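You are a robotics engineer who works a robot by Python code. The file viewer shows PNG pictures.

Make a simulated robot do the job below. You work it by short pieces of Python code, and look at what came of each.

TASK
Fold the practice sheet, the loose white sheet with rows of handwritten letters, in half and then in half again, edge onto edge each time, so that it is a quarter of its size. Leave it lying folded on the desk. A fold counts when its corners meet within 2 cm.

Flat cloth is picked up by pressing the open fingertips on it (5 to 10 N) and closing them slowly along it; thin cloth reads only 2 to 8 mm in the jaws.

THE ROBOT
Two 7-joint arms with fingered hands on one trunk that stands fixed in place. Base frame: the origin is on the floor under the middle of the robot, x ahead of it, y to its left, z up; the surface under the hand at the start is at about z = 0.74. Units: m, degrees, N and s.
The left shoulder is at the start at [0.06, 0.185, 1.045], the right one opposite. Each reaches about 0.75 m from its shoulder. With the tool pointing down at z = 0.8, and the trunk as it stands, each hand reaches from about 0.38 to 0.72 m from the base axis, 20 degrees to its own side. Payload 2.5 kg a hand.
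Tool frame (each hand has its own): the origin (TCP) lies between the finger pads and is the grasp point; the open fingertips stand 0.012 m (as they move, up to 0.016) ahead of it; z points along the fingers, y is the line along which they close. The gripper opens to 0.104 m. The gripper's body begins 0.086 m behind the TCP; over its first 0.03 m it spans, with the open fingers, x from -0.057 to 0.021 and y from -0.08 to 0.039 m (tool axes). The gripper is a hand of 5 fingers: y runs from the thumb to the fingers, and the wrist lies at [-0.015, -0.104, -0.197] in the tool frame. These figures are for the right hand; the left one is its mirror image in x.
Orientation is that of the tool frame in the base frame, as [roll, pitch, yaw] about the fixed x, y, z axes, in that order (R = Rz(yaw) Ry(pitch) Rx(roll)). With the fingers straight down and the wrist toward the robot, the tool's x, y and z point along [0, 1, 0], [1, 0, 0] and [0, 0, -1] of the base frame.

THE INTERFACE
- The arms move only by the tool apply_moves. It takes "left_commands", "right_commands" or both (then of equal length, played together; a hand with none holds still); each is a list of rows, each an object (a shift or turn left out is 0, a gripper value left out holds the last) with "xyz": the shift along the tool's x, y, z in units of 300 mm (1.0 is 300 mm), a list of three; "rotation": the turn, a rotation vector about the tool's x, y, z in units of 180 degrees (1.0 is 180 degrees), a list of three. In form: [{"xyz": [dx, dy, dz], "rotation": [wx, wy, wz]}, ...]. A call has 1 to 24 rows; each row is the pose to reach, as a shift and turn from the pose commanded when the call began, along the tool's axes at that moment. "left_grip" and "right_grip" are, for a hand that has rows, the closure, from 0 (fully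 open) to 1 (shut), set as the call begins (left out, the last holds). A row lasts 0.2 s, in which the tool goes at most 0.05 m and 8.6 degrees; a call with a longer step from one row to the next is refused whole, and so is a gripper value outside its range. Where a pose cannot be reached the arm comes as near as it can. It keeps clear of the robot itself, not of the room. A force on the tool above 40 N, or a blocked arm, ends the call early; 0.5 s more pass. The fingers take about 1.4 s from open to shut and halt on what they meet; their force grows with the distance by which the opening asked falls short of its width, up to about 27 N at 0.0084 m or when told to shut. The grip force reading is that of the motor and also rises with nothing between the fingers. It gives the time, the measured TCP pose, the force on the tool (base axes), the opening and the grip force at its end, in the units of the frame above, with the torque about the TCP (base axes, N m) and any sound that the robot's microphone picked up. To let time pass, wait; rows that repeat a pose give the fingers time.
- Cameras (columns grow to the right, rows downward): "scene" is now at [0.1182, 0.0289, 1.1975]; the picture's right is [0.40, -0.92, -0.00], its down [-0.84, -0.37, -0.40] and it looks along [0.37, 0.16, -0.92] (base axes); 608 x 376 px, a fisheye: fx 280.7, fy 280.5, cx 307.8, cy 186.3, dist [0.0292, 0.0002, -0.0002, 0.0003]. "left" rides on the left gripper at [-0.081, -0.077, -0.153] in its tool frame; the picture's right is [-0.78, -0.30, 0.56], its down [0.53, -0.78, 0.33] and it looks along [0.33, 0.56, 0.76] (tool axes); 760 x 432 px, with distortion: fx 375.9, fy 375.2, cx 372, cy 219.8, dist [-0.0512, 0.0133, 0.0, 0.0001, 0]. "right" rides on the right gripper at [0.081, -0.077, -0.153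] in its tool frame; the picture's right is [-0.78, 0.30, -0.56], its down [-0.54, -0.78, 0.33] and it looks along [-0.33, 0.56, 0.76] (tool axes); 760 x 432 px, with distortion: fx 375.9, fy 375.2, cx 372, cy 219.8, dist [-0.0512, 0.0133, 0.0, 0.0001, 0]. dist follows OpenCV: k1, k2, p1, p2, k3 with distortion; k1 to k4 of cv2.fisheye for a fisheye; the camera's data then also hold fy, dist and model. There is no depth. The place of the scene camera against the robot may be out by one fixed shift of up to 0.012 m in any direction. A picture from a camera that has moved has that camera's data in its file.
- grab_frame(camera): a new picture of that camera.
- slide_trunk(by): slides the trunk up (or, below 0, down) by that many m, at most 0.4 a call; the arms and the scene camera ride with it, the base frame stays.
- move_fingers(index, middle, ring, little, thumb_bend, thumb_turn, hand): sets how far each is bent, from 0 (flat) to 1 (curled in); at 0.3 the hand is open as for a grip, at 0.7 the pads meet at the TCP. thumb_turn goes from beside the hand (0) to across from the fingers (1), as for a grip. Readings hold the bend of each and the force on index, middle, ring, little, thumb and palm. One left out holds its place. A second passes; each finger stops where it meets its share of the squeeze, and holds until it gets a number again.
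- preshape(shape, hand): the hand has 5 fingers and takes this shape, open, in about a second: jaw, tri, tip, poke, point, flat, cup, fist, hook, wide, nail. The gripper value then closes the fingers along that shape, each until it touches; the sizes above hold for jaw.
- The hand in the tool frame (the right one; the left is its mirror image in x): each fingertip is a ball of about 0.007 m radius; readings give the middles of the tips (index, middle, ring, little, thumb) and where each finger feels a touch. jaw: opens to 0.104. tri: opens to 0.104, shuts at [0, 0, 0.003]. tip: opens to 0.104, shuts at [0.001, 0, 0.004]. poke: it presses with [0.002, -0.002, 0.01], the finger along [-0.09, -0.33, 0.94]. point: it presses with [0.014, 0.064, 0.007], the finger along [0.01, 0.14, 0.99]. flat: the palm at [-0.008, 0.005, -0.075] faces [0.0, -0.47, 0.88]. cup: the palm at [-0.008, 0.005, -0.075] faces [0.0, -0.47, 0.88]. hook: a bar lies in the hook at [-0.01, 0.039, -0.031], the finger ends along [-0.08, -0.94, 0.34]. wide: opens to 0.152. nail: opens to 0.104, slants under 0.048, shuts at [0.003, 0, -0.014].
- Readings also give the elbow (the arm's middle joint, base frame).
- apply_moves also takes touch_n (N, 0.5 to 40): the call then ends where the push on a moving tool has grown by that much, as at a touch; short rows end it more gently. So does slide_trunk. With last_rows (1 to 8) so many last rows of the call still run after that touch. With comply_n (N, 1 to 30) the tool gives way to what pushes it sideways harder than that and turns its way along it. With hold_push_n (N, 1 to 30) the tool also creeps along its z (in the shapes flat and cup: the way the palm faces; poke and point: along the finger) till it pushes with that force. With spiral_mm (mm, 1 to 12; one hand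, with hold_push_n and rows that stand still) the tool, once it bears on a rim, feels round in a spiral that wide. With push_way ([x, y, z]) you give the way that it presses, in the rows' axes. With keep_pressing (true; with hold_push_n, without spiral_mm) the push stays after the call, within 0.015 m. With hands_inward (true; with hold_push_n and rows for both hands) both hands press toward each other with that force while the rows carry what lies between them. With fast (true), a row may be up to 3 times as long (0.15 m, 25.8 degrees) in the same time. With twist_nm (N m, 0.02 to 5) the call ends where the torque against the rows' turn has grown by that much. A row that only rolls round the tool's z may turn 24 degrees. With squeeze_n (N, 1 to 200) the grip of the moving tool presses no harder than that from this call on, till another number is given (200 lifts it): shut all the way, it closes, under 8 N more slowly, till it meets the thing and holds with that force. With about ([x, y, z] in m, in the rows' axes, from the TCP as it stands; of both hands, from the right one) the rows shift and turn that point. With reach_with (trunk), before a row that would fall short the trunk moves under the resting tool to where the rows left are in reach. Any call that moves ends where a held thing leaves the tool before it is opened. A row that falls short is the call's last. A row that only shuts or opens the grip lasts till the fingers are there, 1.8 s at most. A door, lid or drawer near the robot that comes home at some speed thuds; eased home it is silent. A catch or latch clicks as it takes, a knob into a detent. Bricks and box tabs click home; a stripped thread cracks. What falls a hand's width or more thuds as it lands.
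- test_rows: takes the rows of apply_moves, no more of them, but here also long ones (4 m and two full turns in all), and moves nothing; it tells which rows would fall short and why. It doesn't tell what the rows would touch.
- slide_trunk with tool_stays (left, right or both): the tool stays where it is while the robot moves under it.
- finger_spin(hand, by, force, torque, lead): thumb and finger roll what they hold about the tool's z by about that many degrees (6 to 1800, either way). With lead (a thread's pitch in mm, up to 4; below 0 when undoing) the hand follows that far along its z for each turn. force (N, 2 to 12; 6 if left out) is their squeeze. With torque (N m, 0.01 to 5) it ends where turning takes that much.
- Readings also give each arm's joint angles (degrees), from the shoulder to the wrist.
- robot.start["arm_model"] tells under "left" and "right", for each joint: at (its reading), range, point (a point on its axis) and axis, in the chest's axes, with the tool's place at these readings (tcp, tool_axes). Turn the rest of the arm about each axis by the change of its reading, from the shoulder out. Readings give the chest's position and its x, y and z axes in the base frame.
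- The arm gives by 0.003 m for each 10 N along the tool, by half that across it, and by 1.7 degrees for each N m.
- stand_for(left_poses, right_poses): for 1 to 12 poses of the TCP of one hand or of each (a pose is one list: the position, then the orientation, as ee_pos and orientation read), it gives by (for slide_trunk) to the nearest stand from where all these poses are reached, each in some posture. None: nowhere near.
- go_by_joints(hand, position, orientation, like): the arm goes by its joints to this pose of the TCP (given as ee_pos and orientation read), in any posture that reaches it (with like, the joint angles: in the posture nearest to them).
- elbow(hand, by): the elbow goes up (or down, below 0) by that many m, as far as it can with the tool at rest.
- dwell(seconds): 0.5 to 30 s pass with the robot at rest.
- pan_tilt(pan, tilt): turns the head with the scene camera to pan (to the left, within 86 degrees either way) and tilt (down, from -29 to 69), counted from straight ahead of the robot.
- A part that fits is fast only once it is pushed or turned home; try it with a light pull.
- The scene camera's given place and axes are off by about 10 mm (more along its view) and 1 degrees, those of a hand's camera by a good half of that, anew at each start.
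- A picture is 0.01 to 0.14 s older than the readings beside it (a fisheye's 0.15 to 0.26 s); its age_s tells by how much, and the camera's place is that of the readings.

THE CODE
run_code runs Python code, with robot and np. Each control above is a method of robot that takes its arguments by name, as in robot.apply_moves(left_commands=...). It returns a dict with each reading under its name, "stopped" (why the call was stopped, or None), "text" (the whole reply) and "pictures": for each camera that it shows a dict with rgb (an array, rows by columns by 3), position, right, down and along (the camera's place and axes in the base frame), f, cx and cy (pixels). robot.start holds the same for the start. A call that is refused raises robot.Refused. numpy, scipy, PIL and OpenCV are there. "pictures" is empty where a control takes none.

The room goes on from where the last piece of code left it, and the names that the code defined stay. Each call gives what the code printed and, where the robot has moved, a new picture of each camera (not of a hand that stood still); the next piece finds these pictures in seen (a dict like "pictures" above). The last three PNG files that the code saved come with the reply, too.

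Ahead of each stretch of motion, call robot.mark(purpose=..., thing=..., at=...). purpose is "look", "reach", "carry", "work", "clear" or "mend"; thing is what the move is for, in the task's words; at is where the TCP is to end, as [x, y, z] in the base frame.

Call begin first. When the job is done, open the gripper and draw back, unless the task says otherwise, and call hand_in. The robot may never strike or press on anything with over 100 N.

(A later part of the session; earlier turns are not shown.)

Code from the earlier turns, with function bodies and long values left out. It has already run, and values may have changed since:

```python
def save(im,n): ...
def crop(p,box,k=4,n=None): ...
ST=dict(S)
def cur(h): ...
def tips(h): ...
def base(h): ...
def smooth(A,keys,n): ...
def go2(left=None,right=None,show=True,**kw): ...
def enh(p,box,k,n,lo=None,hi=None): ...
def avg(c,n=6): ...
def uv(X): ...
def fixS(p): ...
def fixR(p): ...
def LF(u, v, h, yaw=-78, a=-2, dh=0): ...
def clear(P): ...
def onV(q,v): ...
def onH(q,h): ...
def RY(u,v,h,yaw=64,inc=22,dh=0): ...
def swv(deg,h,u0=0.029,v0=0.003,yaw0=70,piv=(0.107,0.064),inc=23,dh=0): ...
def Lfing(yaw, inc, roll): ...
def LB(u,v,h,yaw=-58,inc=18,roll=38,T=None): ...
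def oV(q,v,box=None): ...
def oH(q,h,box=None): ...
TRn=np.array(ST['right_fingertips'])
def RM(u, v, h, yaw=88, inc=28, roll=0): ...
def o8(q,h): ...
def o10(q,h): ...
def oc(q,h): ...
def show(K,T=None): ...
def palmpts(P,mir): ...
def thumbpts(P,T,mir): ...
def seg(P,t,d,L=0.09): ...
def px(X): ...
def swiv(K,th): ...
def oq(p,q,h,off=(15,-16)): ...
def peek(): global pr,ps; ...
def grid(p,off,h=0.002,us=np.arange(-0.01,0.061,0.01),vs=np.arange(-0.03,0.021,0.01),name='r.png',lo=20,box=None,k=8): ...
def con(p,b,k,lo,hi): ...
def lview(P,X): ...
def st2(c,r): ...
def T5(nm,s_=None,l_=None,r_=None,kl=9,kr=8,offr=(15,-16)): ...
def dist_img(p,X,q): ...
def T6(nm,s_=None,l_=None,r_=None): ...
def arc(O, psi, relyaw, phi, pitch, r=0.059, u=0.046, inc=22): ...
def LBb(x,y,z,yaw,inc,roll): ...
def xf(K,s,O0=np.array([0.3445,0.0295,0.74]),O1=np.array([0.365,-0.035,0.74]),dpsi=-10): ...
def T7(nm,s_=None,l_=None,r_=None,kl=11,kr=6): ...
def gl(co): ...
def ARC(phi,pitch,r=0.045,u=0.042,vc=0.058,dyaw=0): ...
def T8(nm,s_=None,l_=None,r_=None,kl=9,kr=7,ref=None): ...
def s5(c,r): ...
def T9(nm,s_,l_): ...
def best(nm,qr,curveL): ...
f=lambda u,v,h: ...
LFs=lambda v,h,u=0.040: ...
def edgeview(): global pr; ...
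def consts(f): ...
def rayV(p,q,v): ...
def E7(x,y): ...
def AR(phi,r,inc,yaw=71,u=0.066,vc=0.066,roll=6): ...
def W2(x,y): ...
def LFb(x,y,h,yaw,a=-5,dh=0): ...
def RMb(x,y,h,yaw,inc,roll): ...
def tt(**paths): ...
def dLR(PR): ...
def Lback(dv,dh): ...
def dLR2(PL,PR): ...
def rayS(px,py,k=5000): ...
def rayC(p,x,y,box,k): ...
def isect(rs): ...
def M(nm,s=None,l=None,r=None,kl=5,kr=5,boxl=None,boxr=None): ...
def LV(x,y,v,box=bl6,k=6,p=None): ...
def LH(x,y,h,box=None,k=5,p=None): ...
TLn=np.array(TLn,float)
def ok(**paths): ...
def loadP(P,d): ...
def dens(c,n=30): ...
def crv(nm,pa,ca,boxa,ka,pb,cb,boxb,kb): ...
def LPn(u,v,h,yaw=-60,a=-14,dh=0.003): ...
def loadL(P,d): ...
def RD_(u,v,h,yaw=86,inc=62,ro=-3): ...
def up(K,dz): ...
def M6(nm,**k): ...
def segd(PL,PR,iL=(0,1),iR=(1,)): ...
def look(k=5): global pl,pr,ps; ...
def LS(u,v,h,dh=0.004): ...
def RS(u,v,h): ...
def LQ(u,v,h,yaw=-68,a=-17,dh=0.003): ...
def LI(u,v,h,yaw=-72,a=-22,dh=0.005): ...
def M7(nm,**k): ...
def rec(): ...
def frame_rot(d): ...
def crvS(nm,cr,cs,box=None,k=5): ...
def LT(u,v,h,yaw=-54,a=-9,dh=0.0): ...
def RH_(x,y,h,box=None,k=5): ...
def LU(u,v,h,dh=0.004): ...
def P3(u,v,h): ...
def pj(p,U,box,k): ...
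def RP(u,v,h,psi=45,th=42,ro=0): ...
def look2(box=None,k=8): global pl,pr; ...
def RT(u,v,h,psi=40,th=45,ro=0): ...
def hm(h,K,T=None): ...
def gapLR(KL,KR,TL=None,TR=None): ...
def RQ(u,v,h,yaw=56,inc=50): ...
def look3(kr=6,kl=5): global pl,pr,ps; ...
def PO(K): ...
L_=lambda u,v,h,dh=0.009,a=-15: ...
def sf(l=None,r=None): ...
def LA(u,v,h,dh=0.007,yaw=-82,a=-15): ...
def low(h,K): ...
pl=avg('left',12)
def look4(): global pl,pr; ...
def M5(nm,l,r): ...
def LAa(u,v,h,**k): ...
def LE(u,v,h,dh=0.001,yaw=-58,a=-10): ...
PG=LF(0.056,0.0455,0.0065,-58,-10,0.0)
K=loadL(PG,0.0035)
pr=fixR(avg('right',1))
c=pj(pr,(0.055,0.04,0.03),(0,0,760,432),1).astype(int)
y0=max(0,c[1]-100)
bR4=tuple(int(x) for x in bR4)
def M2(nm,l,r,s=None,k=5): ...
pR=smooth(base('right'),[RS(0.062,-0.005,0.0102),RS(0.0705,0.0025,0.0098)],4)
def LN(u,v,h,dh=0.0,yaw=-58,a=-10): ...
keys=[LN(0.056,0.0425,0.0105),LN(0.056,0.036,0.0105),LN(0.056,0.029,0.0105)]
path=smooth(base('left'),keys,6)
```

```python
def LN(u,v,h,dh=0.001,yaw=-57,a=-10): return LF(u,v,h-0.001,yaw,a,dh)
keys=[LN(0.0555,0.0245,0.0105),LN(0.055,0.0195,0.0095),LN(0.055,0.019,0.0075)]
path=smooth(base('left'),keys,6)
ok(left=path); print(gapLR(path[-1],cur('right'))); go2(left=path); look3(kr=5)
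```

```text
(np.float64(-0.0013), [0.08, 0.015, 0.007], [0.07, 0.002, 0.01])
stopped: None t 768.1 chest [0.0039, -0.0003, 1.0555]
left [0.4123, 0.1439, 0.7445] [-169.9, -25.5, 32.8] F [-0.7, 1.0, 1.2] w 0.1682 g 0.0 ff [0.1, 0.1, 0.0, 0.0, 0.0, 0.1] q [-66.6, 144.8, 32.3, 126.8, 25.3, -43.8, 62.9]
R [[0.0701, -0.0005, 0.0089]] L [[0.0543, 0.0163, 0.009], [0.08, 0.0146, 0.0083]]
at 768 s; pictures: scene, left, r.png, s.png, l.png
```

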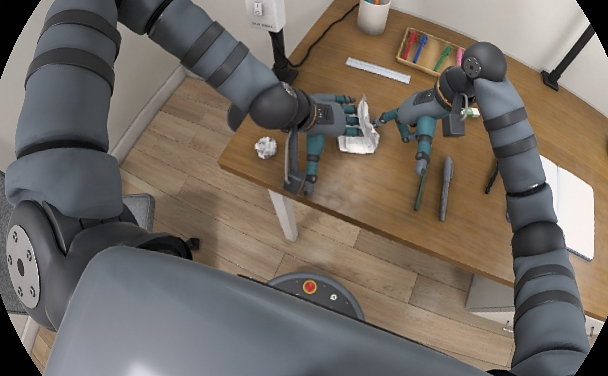

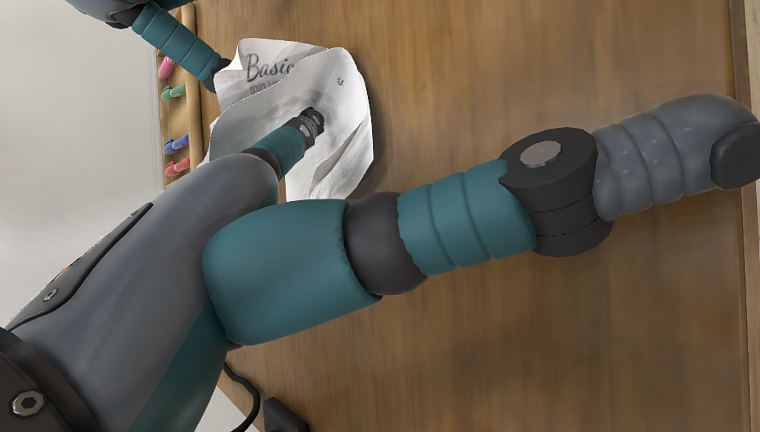

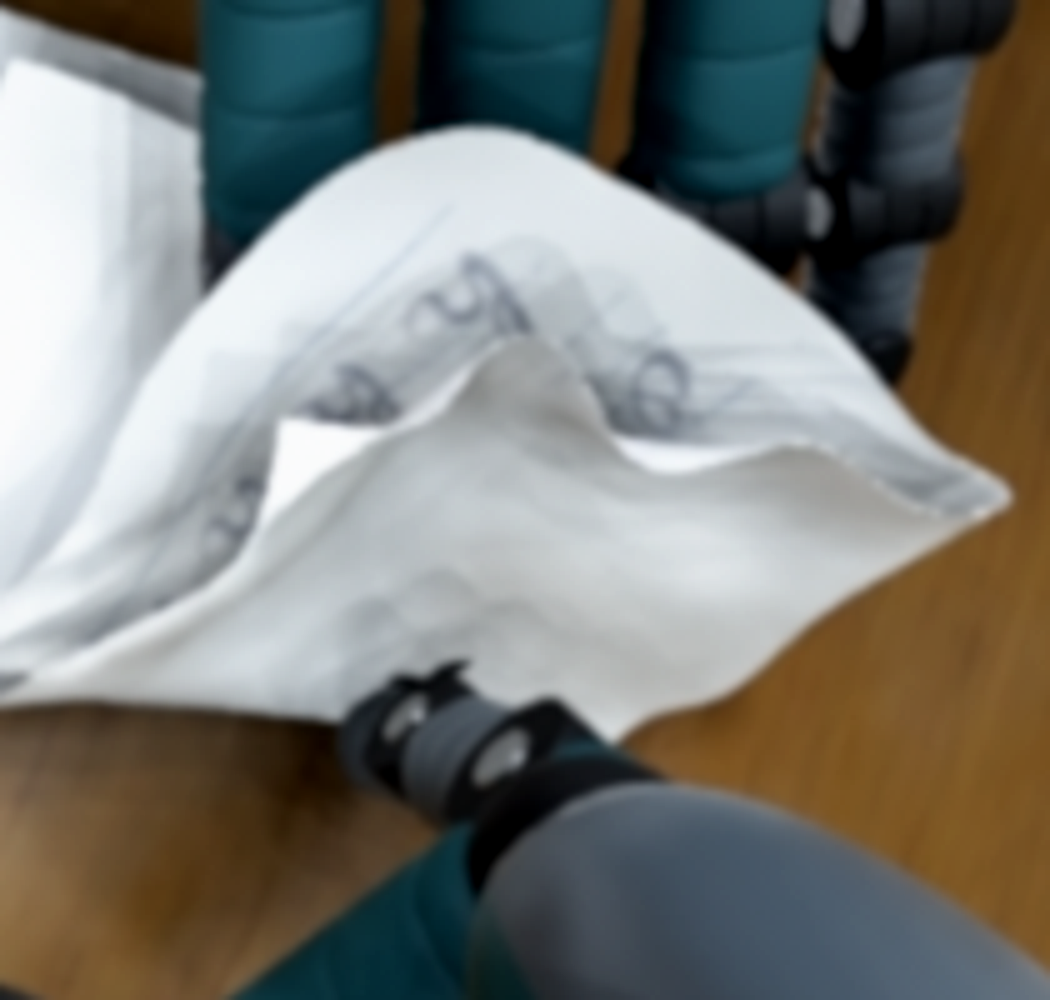

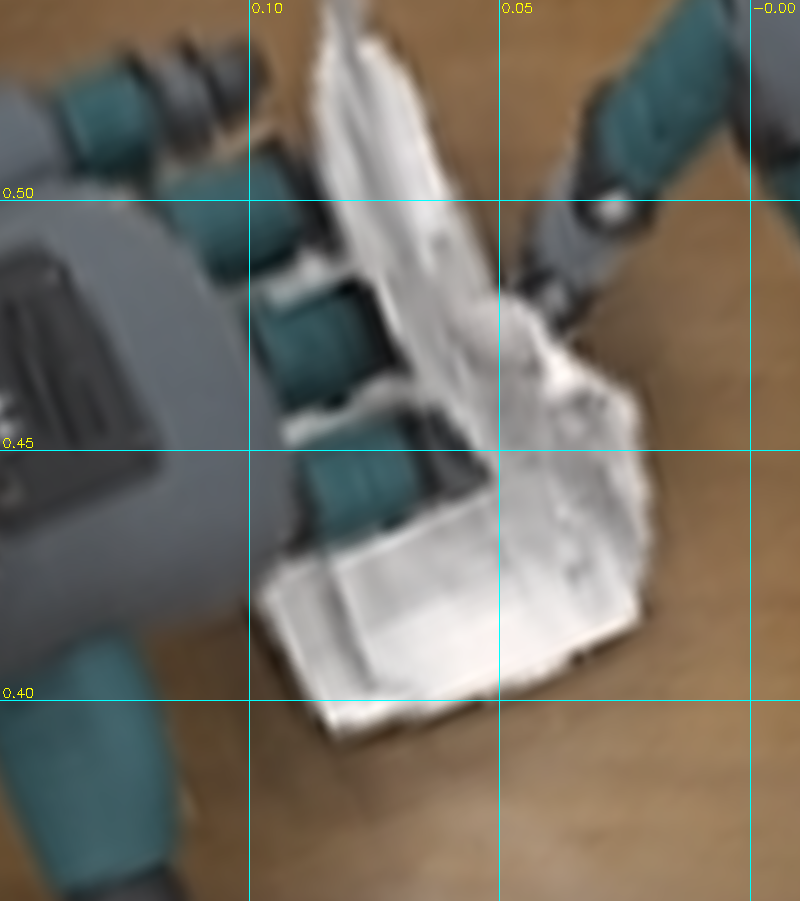

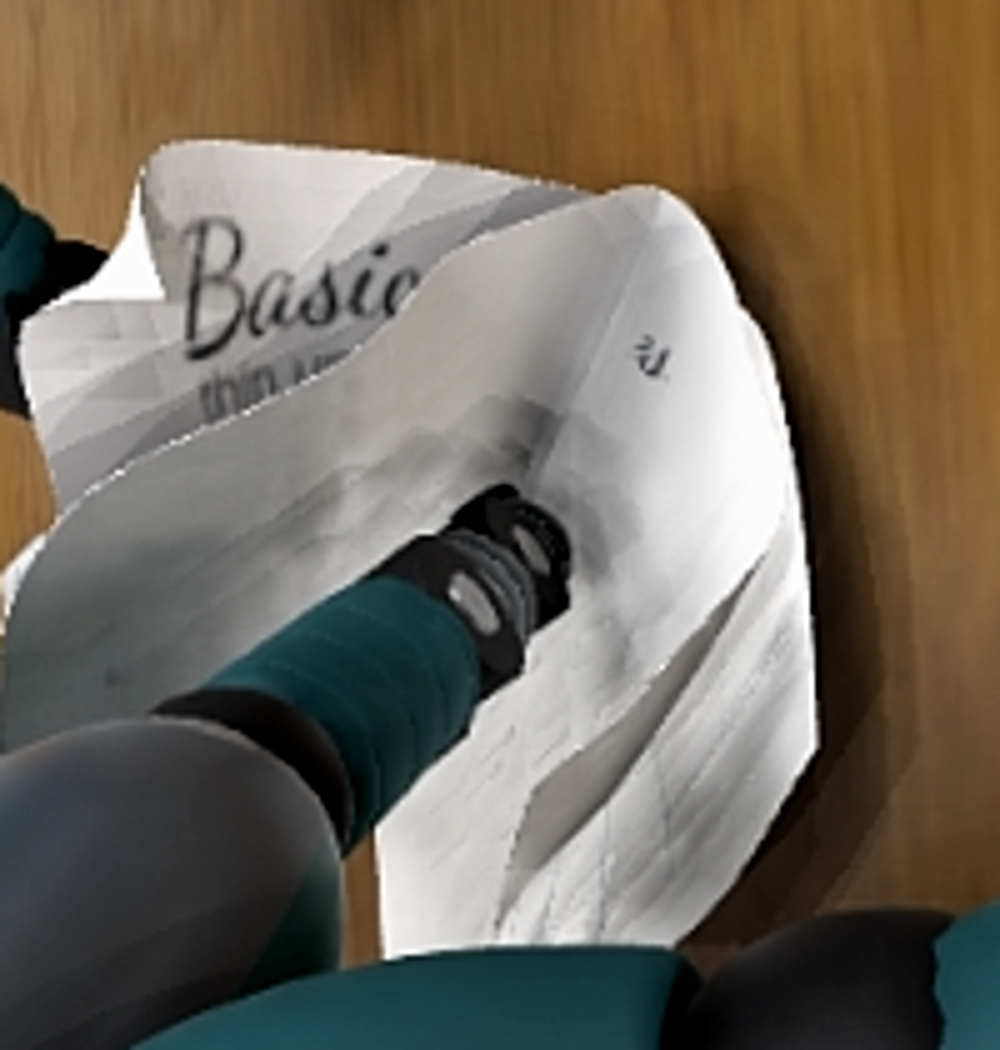

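```python
K=RS(0.0705,-0.0015,0.0098); go2(right=[K,K])
pl=avg('left',14); pr=fixR(avg('right',16))
enh(pl,(185,70,285,180),9,'l.png',70,200)
enh(pr,(405,10,545,110),7,'r.png',150,255)
ps=fixS(avg('scene',16)); save(crop(ps,(325,85,395,165),12),'s.png')
print(uv(pl['position']),uv(pr['position']))
```

```text
stopped: None t 769.0 chest [0.0041, -0.0003, 1.0555]
right [0.4524, -0.0615, 0.7733] [-157.0, 1.2, 172.5] F [0.5, 0.2, 0.0] w 0.0987 g 0.0 ff [0.0, 0.0, 0.0, 0.0, 0.1, 0.1] q [53.6, 15.8, -45.8, 85.1, -124.1, 101.0, 145.8]
[[-0.0881  0.1533  0.1167]] [[-0.0751 -0.043   0.201 ]]
at 769 s; pictures: scene, right, l.png, r.png, s.png
```

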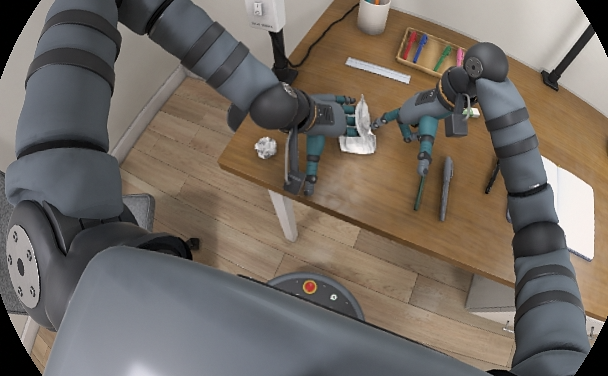

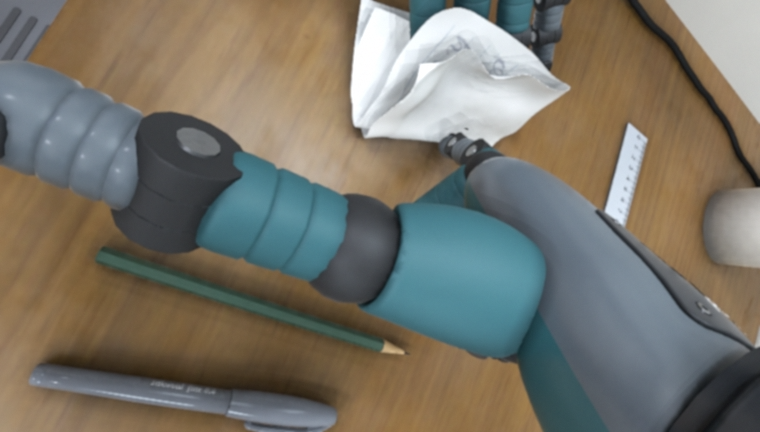

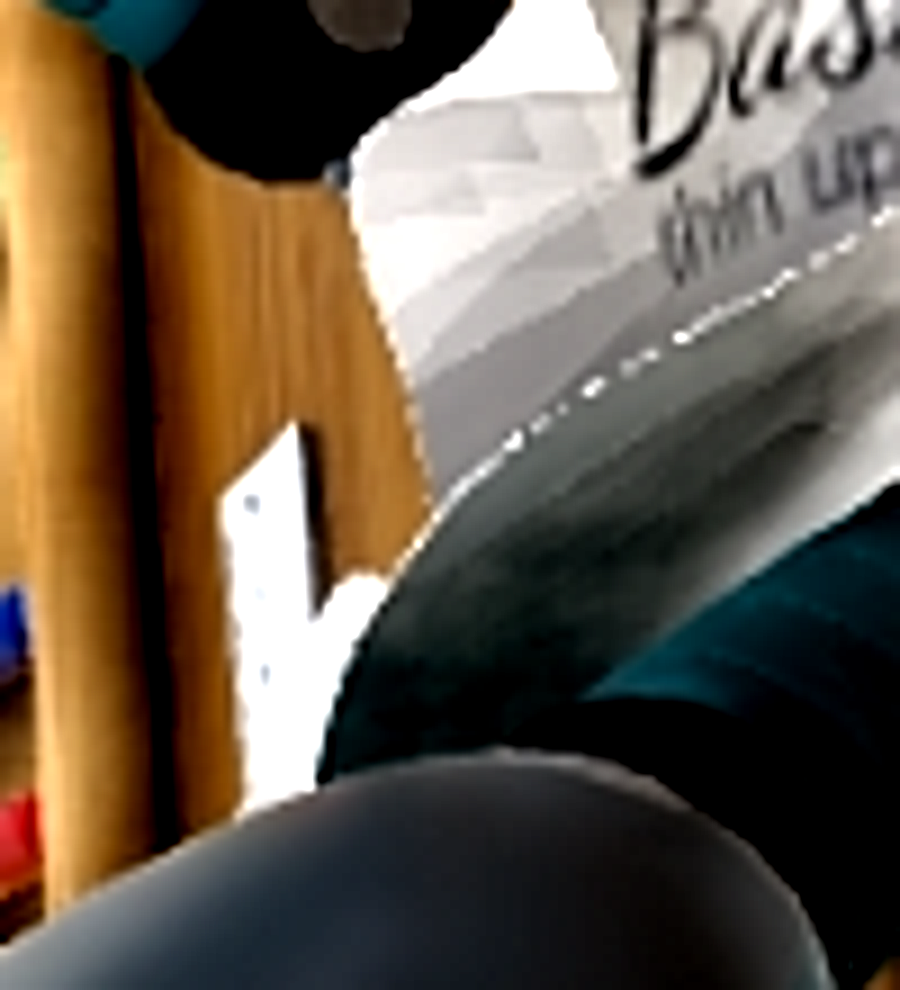

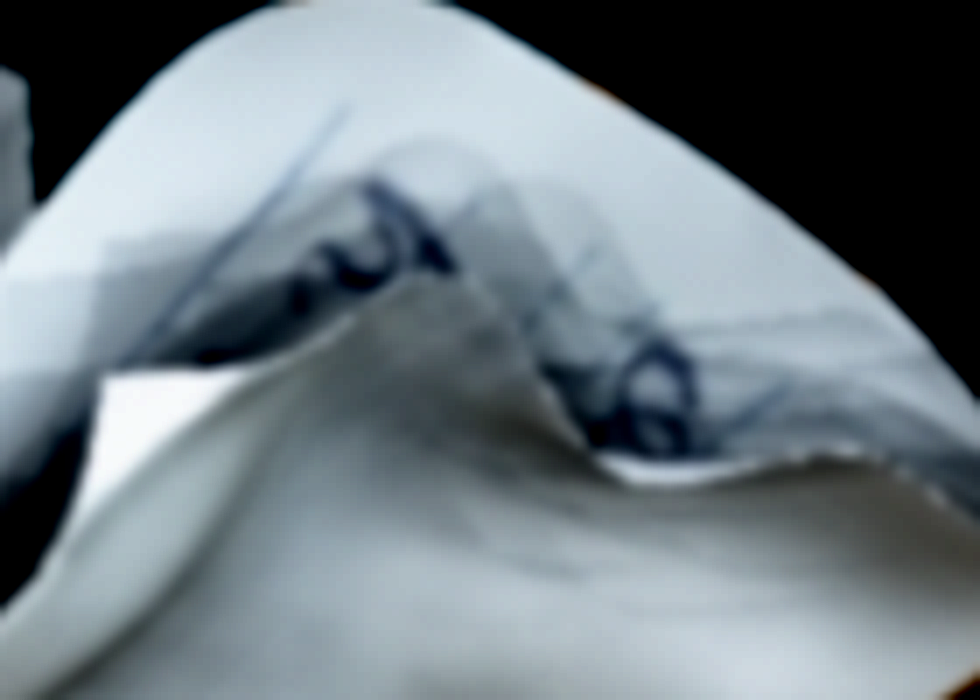

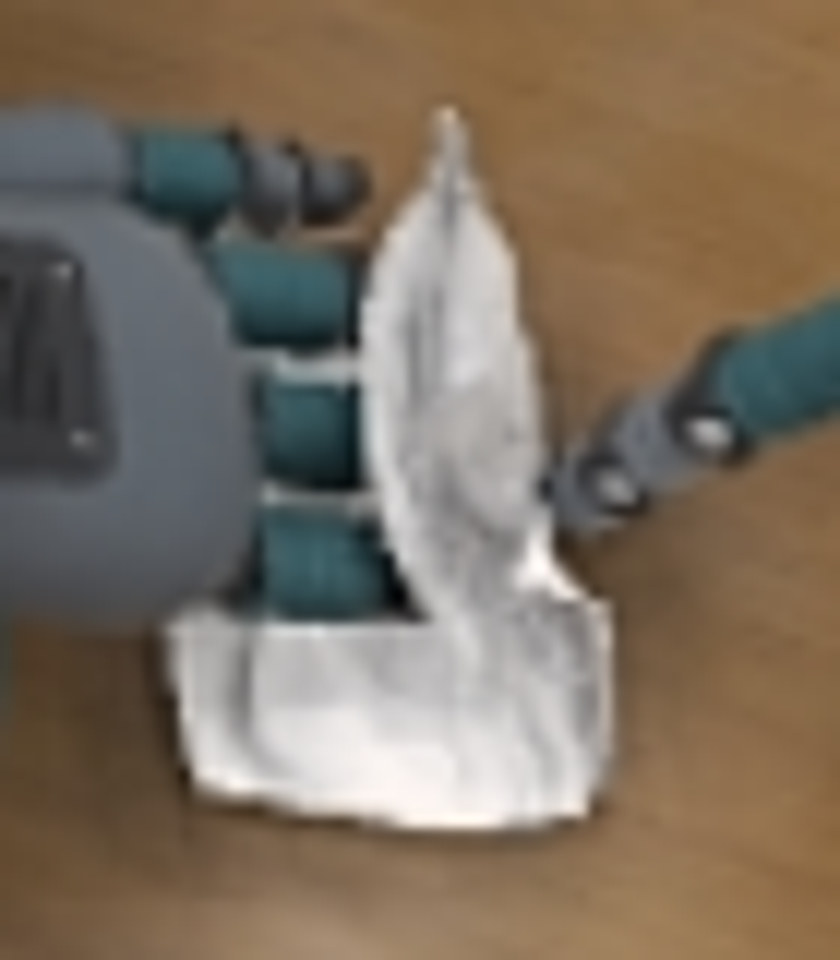

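```python
keys=[LN(0.0555,0.0235,0.0098),LN(0.056,0.032,0.0102)]
path=smooth(base('left'),keys,4)
ok(left=path); go2(left=path); bR4=(335,0,585,190); bl=(200,20,410,230); look3(kr=4)
for yaw,inc in ((56,50),(52,44),(62,46)):
    K=RQ(0.046,0.068,0.007,yaw,inc); print(yaw,inc,gapLR(cur('left'),K),gapLR(LN(0.045,0.016,0.008),K),tt(right=[RS(0.0,-0.02,0.04),RQ(-0.012,0.048,0.026,62,53),K])[:80])
```

```text
stopped: None t 770.1 chest [0.004, -0.0001, 1.0555]
left [0.407, 0.1569, 0.7466] [-169.9, -25.5, 32.7] F [-0.2, -0.5, -0.3] w 0.1682 g 0.0 ff [0.0, 0.0, 0.0, 0.0, 0.0, 0.0] q [-65.1, 141.9, 30.4, 128.4, 23.9, -43.1, 61.8]
R [[0.0698, -0.0024, 0.0094]] L [[0.0554, 0.0303, 0.0111], [0.0807, 0.0282, 0.0104]]
56 50 (np.float64(-0.0014), [0.044, 0.061, 0.029], [0.031, 0.059, 0.019]) (np.float64(-0.009), [0.031, 0.053, 0.031], [0.024, 0.055, 0.025]) every row is in reach
52 44 (np.float64(0.0008), [0.047, 0.054, 0.025], [0.038, 0.063, 0.012]) (np.float64(-0.0053), [0.031, 0.053, 0.031], [0.022, 0.056, 0.022]) every row is in reach
62 46 (np.float64(-0.0009), [0.047, 0.054, 0.025], [0.032, 0.057, 0.017]) (np.float64(-0.0081), [0.031, 0.053, 0.031], [0.025, 0.052, 0.023]) every row is in reach
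at 770 s; pictures: scene, left, r.png, s.png, l.png
```

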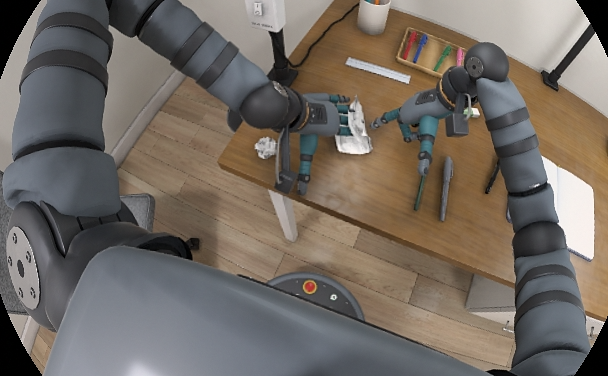

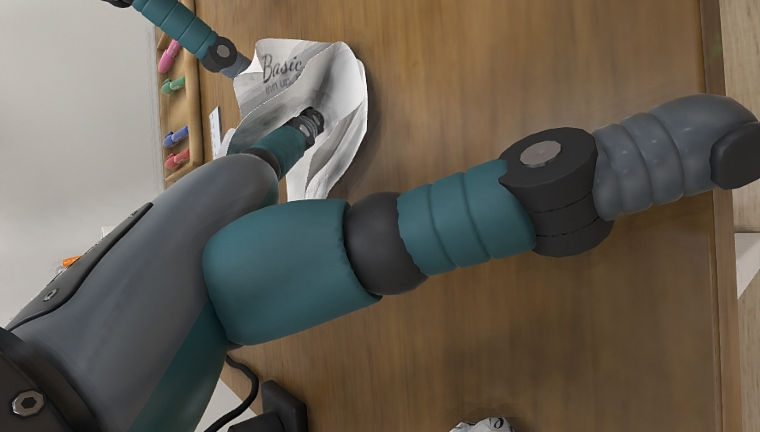

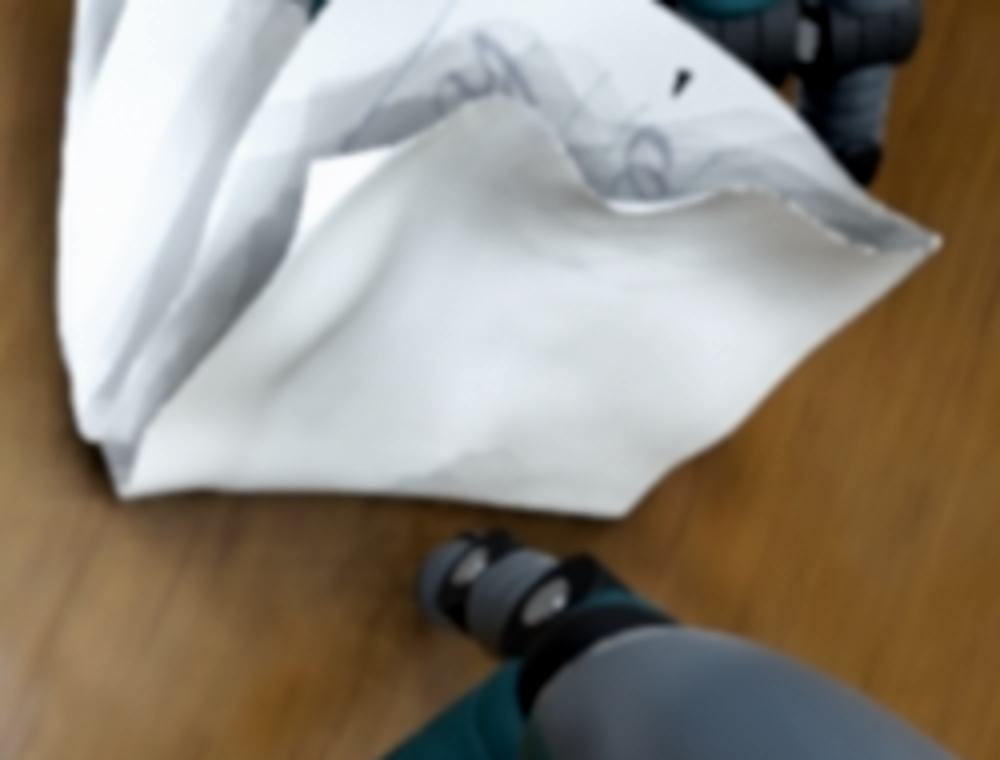

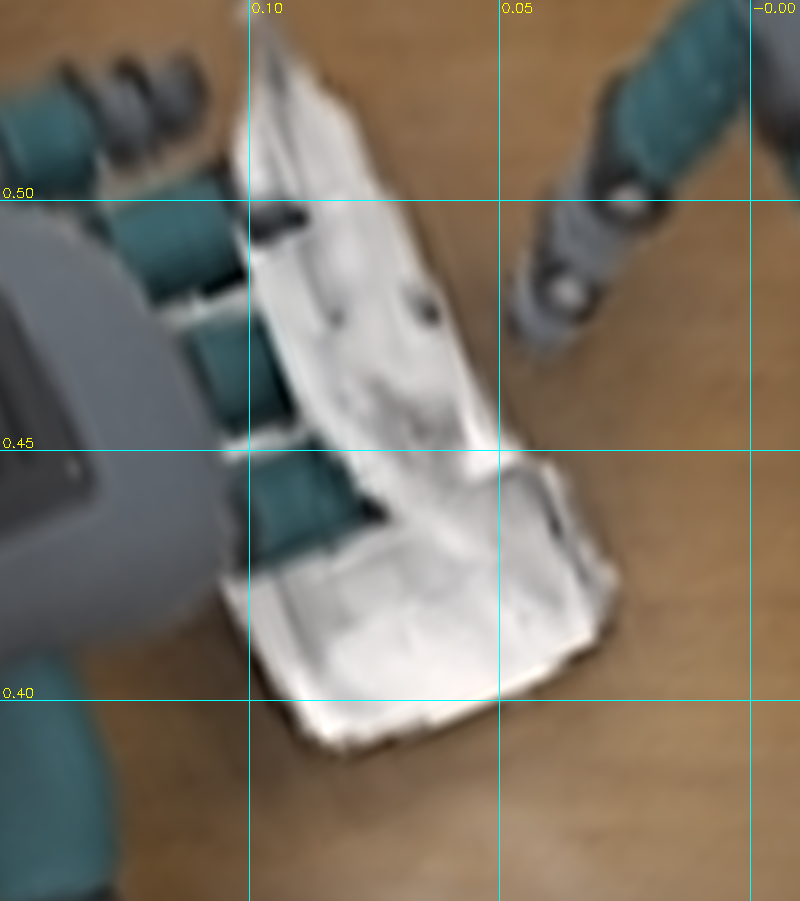

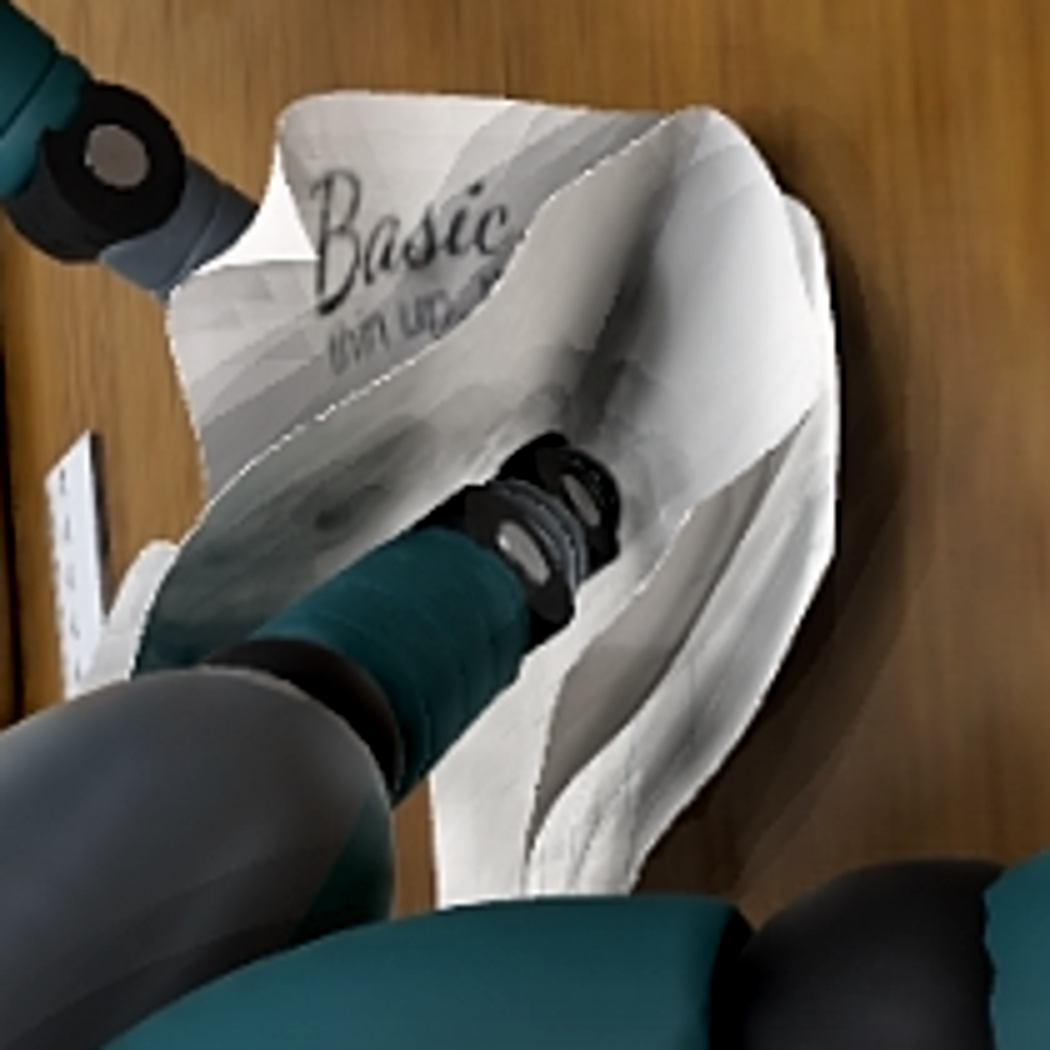

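```python
keys=[LN(0.056,0.041,0.0115),LN(0.056,0.049,0.0115),LN(0.056,0.050,0.0075)]
pL=smooth(base('left'),keys,6); pL+=[loadL(pL[-1],0.002)]
keys=[RS(0.05,-0.014,0.02),RD_(0.005,-0.008,0.03,72,58,-2),RQ(-0.014,0.03,0.034,62,53),RQ(-0.012,0.056,0.034)]
pR=smooth(base('right'),keys,14); pL+=[pL[-1]]*(len(pR)-len(pL))
print(gapLR(pL[-1],pR[-1]),np.round([uv(k[0]+k[1]@TRn[1])[0] for k in pR],3).tolist())
ok(left=pL,right=pR); go2(left=pL,right=pR)
pr=fixR(avg('right',1)); c=pj(pr,(0.055,0.05,0.03),(0,0,760,432),1).astype(int); y0=max(0,int(c[1])-100); bR4=(int(c[0])-105,y0,int(c[0])+105,y0+200); print(bR4)
bl=(200,0,410,210); look3(kr=5)
```

```text
(np.float64(0.0406), [0.027, 0.106, 0.063], [-0.012, 0.055, 0.033]) [[0.063, -0.007, 0.014], [0.054, -0.012, 0.018], [0.044, -0.016, 0.022], [0.032, -0.017, 0.026], [0.019, -0.014, 0.028], [0.008, -0.01, 0.03], [-0.001, -0.003, 0.031], [-0.008, 0.005, 0.032], [-0.012, 0.014, 0.033], [-0.014, 0.023, 0.034], [-0.014, 0.033, 0.034], [-0.013, 0.042, 0.034], [-0.013, 0.049, 0.034], [-0.012, 0.056, 0.034]]
Traceback (most recent call last):
  File "code593", line 6, in <module>
    ok(left=pL,right=pR); go2(left=pL,right=pR)
    ~~^^^^^^^^^^^^^^^^^^
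  File "code460", line 3, in ok
    if not t.startswith('every row'): raise RuntimeError(t)
                                      ^^^^^^^^^^^^^^^^^^^^^
RuntimeError: right hand would fall short: row 14 (row 14: joint 6, 7 at its end (1 is at the shoulder); short by 0.01 m and 2.0 degrees; another posture of the arm reaches the last pose; with reach_with the robot
at 770 s; pictures: scene
```

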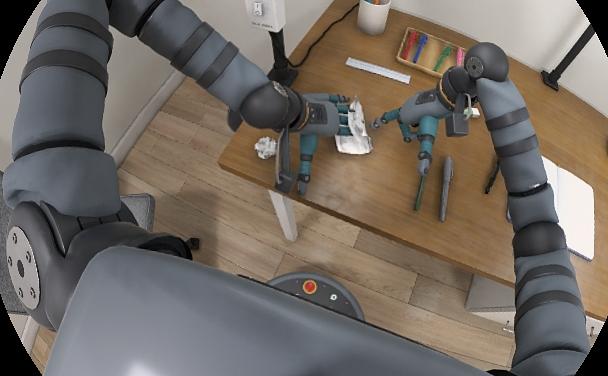

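```python
def RQ(u,v,h,yaw=59,inc=47): return RD_(u,v,h,yaw,inc,0)
keys=[RS(0.05,-0.014,0.02),RD_(0.005,-0.008,0.03,72,56,-2),RQ(-0.012,0.03,0.034,64,50),RQ(-0.009,0.056,0.034)]
pR=smooth(base('right'),keys,14)
ok(left=pL,right=pR); go2(left=pL,right=pR)
pr=fixR(avg('right',1)); c=pj(pr,(0.055,0.05,0.03),(0,0,760,432),1).astype(int); y0=max(0,int(c[1])-100); bR4=(int(c[0])-105,y0,int(c[0])+105,y0+200); print(bR4)
bl=(200,0,410,210); look3(kr=5)
```

```text
stopped: None t 773.3 chest [0.0026, 0.0014, 1.0542]
left [0.397, 0.1748, 0.7425] [-170.1, -25.6, 32.8] F [-0.9, -0.2, 1.6] w 0.1687 g 0.1 ff [0.1, 0.0, 0.0, 0.1, 0.1, 0.0] q [-64.5, 137.3, 27.7, 130.0, 20.5, -42.3, 60.5]
right [0.3154, -0.0294, 0.7713] [-171.6, -0.4, 148.8] F [0.2, -0.1, 0.1] w 0.0987 g 0.0 ff [0.1, 0.1, 0.0, 0.1, 0.0, 0.0] q [18.0, 13.4, -30.0, 131.4, -144.6, 108.5, 173.4]
(394, 31, 604, 231)
R [[-0.0091, 0.0565, 0.0341]] L [[0.0546, 0.0489, 0.0059], [0.0799, 0.0474, 0.0065]]
at 773 s; pictures: scene, right, left, r.png, s.png, l.png
```

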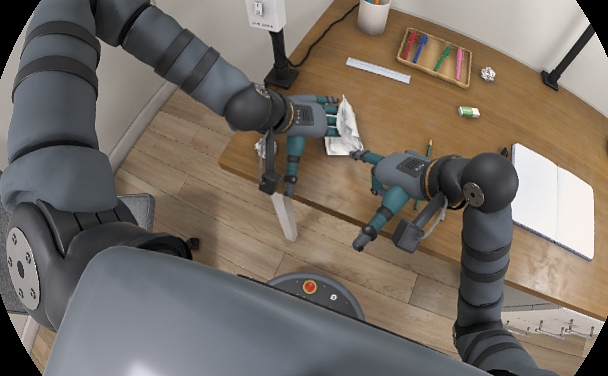

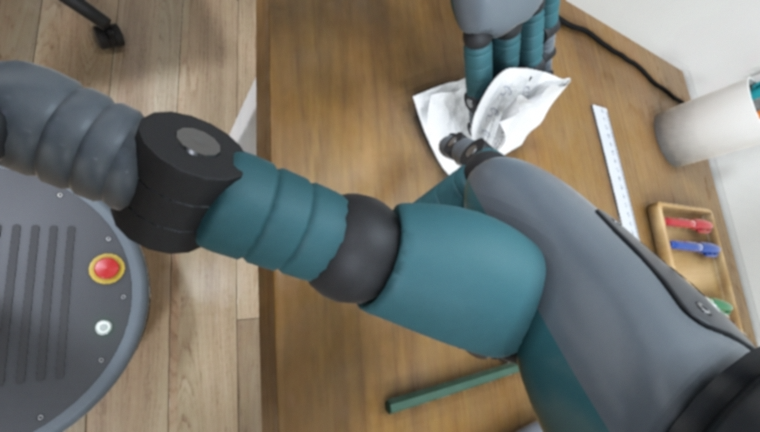

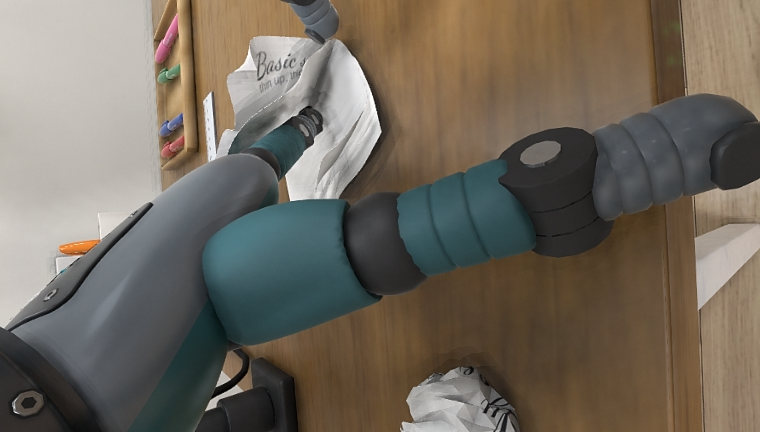

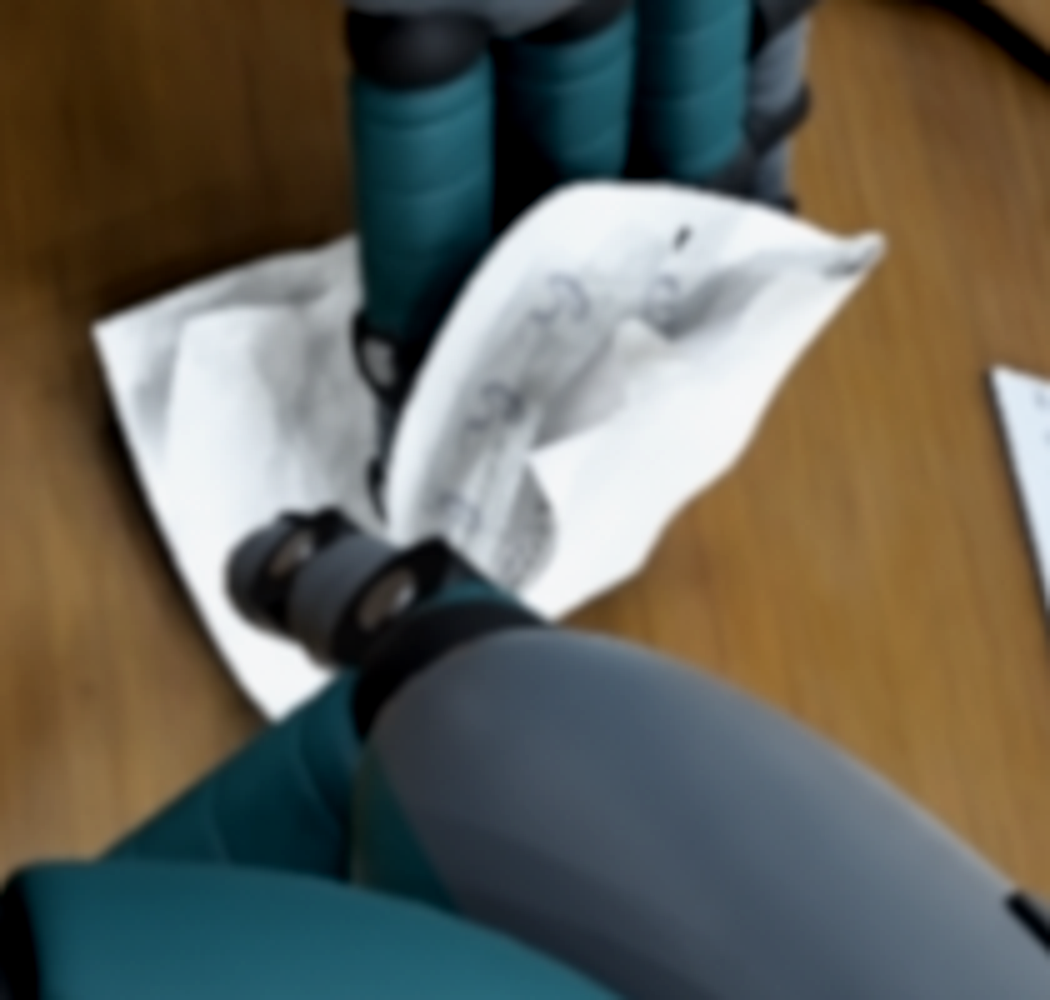

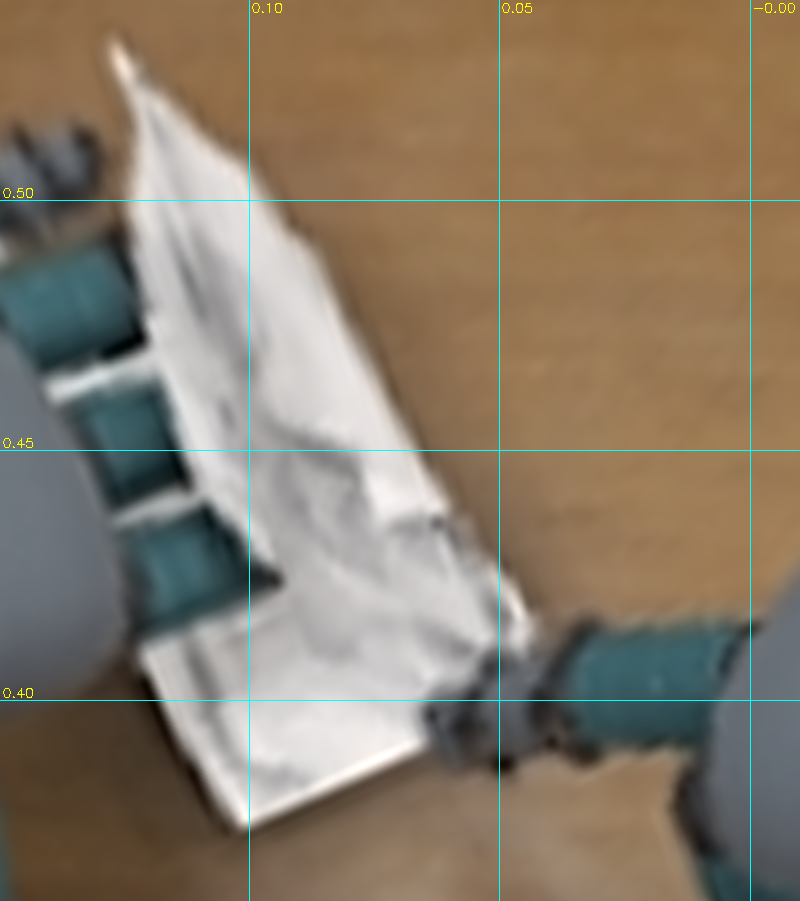

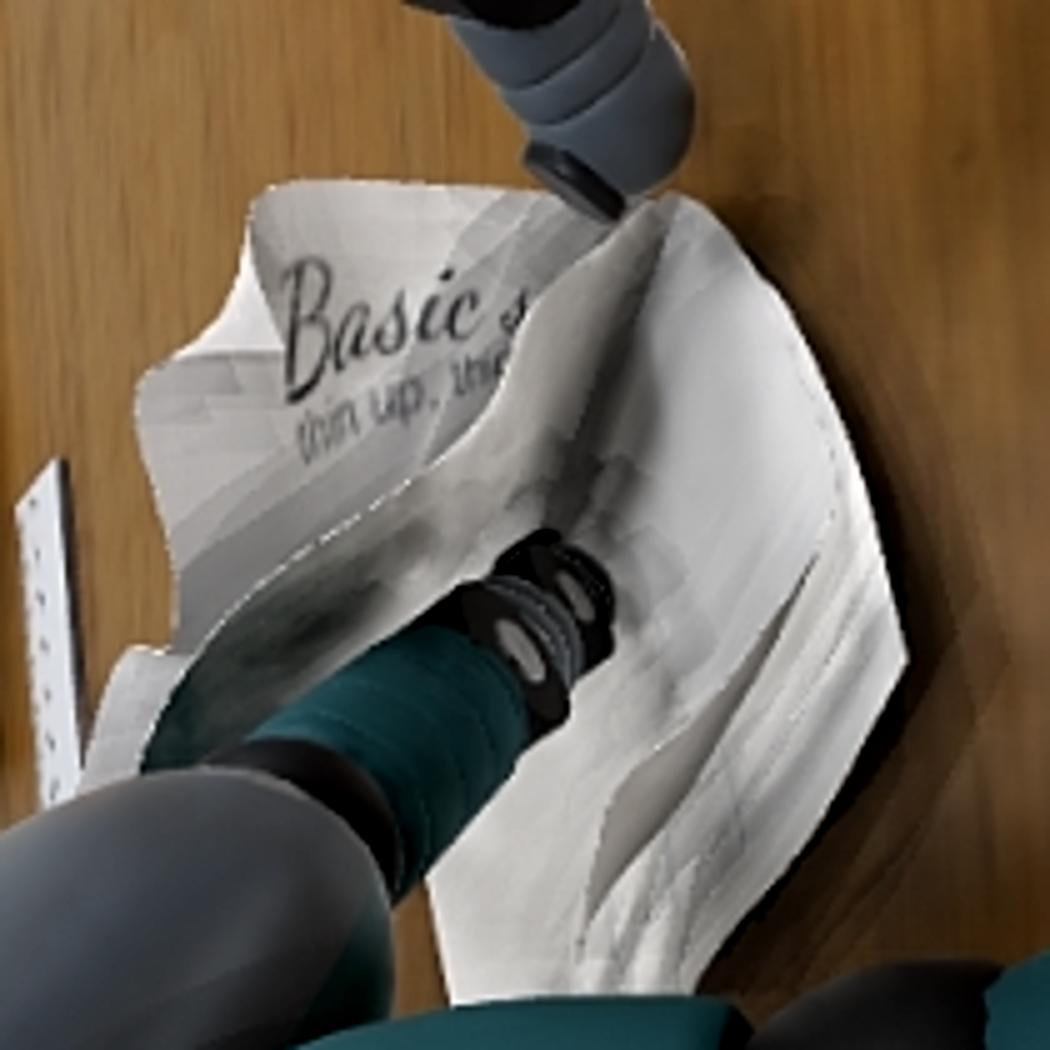

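```python
def M2(nm,l,r,s=None,k=5): return M(nm,s=s,l=l,r=r,kr=k,boxr=bR4)
M2('LR',(907,660),(95,328),(243,828))
URl=[(668,197),(715,215),(755,265),(790,340),(822,420),(835,490),(825,545),(790,605),(740,670),(690,725),(645,755),(610,805),(595,870),(585,950)]
crv('UR',pr,[(167,440),(172,380),(185,322),(230,308),(290,305),(340,288)],bR4,5,pl,URl,bl,5)
crv('LR near',pr,[(130,420),(180,560),(230,660),(272,720)],bR4,5,pl,[(740,240),(790,315),(840,420),(880,540),(907,660)],bl,5)
M('inner apex',s=(500,655),l=(668,197)); M('outer apex',s=(530,625),l=(640,207)); M('O',s=(315,250),r=(640,570),kr=5,boxr=bR4); M('CL',s=(113,42),r=(882,238),kr=5,boxr=bR4)
M2('V',(283,353),(533,452)); M2('ULtop',(148,750),(570,187))
print(ST['left_wrist_force']); show(cur('left'),TLn)
```

```text
LR [0.003, 0.0997, 0.0151] [0.0023, 0.0011, 0.003]
UR [[0.0144, 0.0817, 0.0109, 0.0], [0.014, 0.0881, 0.017, 0.0], [0.0151, 0.0936, 0.0228, 0.0], [0.0235, 0.093, 0.0239, 0.0], [0.0362, 0.0907, 0.0233, 0.0], [0.0581, 0.0921, 0.0166, 0.0]]
LR near [[-0.0176, 0.0813, 0.0352, 0.0], [-0.0051, 0.0647, 0.0204, 0.0], [0.0025, 0.0499, 0.0128, 0.0002], [0.0099, 0.0397, 0.0062, 0.0014]]
inner apex [0.0068, 0.04, 0.0151] [0.0004, 0.0004]
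outer apex [0.013, 0.0312, 0.0113] [0.0009, 0.0009]
O [0.0947, 0.0335, 0.0159] [0.0024, 0.0024]
CL [0.1019, 0.0616, 0.0687] [0.0024, 0.0024]
V [0.0223, 0.0549, 0.0535] [0.0018, 0.0018]
ULtop [0.0429, 0.0827, 0.0639] [0.0002, 0.0002]
[-0.9, -0.2, 1.6]
[[0.0547, 0.0521, 0.006], [0.0803, 0.0488, 0.0071], [0.0968, 0.0557, 0.023], [0.1071, 0.0763, 0.0475], [-0.079, 0.1716, 0.0395]]
at 773 s; pictures: none, as the robot has not moved
```

```python
for yaw in (27,37):
  for inc in (38,50):
    for ro in (-60,-35,35,60):
        Ks=[RD_(0.0,0.06,0.035,yaw,inc,ro),RD_(0.035,0.062,0.033,yaw,inc,ro),RD_(0.05,0.02,0.05,yaw,inc,ro),RD_(0.05,-0.015,0.012,yaw,inc,ro)]
        print(yaw,inc,ro,np.round(Ks[0][1][:,2],2),tt(right=Ks)[:100],low('right',Ks[-1]),gapLR(cur('left'),Ks[1])[0])
```

```text
27 38 -60 [ 0.53 -0.49 -0.69] right hand would fall short: row 1, 2, 3, 4 (row 1: joint 5, 7 at its end (1 is at the shoulder); sh 0.013 0.0032
27 38 -35 [ 0.29 -0.36 -0.89] right hand would fall short: row 1, 2, 3, 4 (row 1: joint 5, 7 at its end (1 is at the shoulder); sh 0.002 0.003
27 38 35 [-0.12  0.44 -0.89] right hand would fall short: row 1, 2, 3, 4 (row 1: joint 5, 7 at its end (1 is at the shoulder); sh -0.0 0.0022
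27 38 60 [-0.09  0.72 -0.69] right hand would fall short: row 1, 2, 3, 4 (row 1: joint 5, 7 at its end (1 is at the shoulder); sh 0.007 0.0019
27 50 -60 [ 0.4  -0.56 -0.73] right hand would fall short: row 1 (row 1: joint 6, 7 at its end (1 is at the shoulder); short by 0. 0.034 0.0032
27 50 -35 [ 0.12 -0.44 -0.89] right hand would fall short: row 1, 2, 3, 4 (row 1: joint 5, 6, 7 at its end (1 is at the shoulder); 0.024 0.0031
27 50 35 [-0.29  0.36 -0.89] right hand would fall short: row 1, 2, 3, 4 (row 1: joint 5, 6, 7 at its end (1 is at the shoulder); 0.024 -0.0108
27 50 60 [-0.22  0.65 -0.73] right hand would fall short: row 1, 2, 3, 4 (row 1: joint 6, 7 at its end (1 is at the shoulder); sh 0.031 0.0021
37 38 -60 [ 0.61 -0.39 -0.69] right hand would fall short: row 1, 2 (row 1: joint 5, 7 at its end (1 is at the shoulder); short by 0.013 0.0031
37 38 -35 [ 0.35 -0.3  -0.89] right hand would fall short: row 1, 2 (row 1: joint 5, 7 at its end (1 is at the shoulder); short by 0.002 0.003
37 38 35 [-0.19  0.42 -0.89] right hand would fall short: row 1, 2, 3, 4 (row 1: joint 5, 7 at its end (1 is at the shoulder); sh -0.0 0.0023
37 38 60 [-0.21  0.69 -0.69] right hand would fall short: row 1, 2, 3, 4 (row 1: the arm would meet the robot's body; short by 0. 0.007 0.002
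37 50 -60 [ 0.49 -0.48 -0.73] every row is in reach 0.034 0.003
37 50 -35 [ 0.2  -0.41 -0.89] every row is in reach 0.024 0.003
37 50 35 [-0.34  0.3  -0.89] right hand would fall short: row 1, 2, 3, 4 (row 1: joint 6, 7 at its end (1 is at the shoulder); sh 0.024 0.0025
37 50 60 [-0.33  0.6  -0.73] right hand would fall short: row 1, 2, 3, 4 (row 1: joint 6, 7 at its end (1 is at the shoulder); sh 0.031 0.0023
at 773 s; pictures: scene
```

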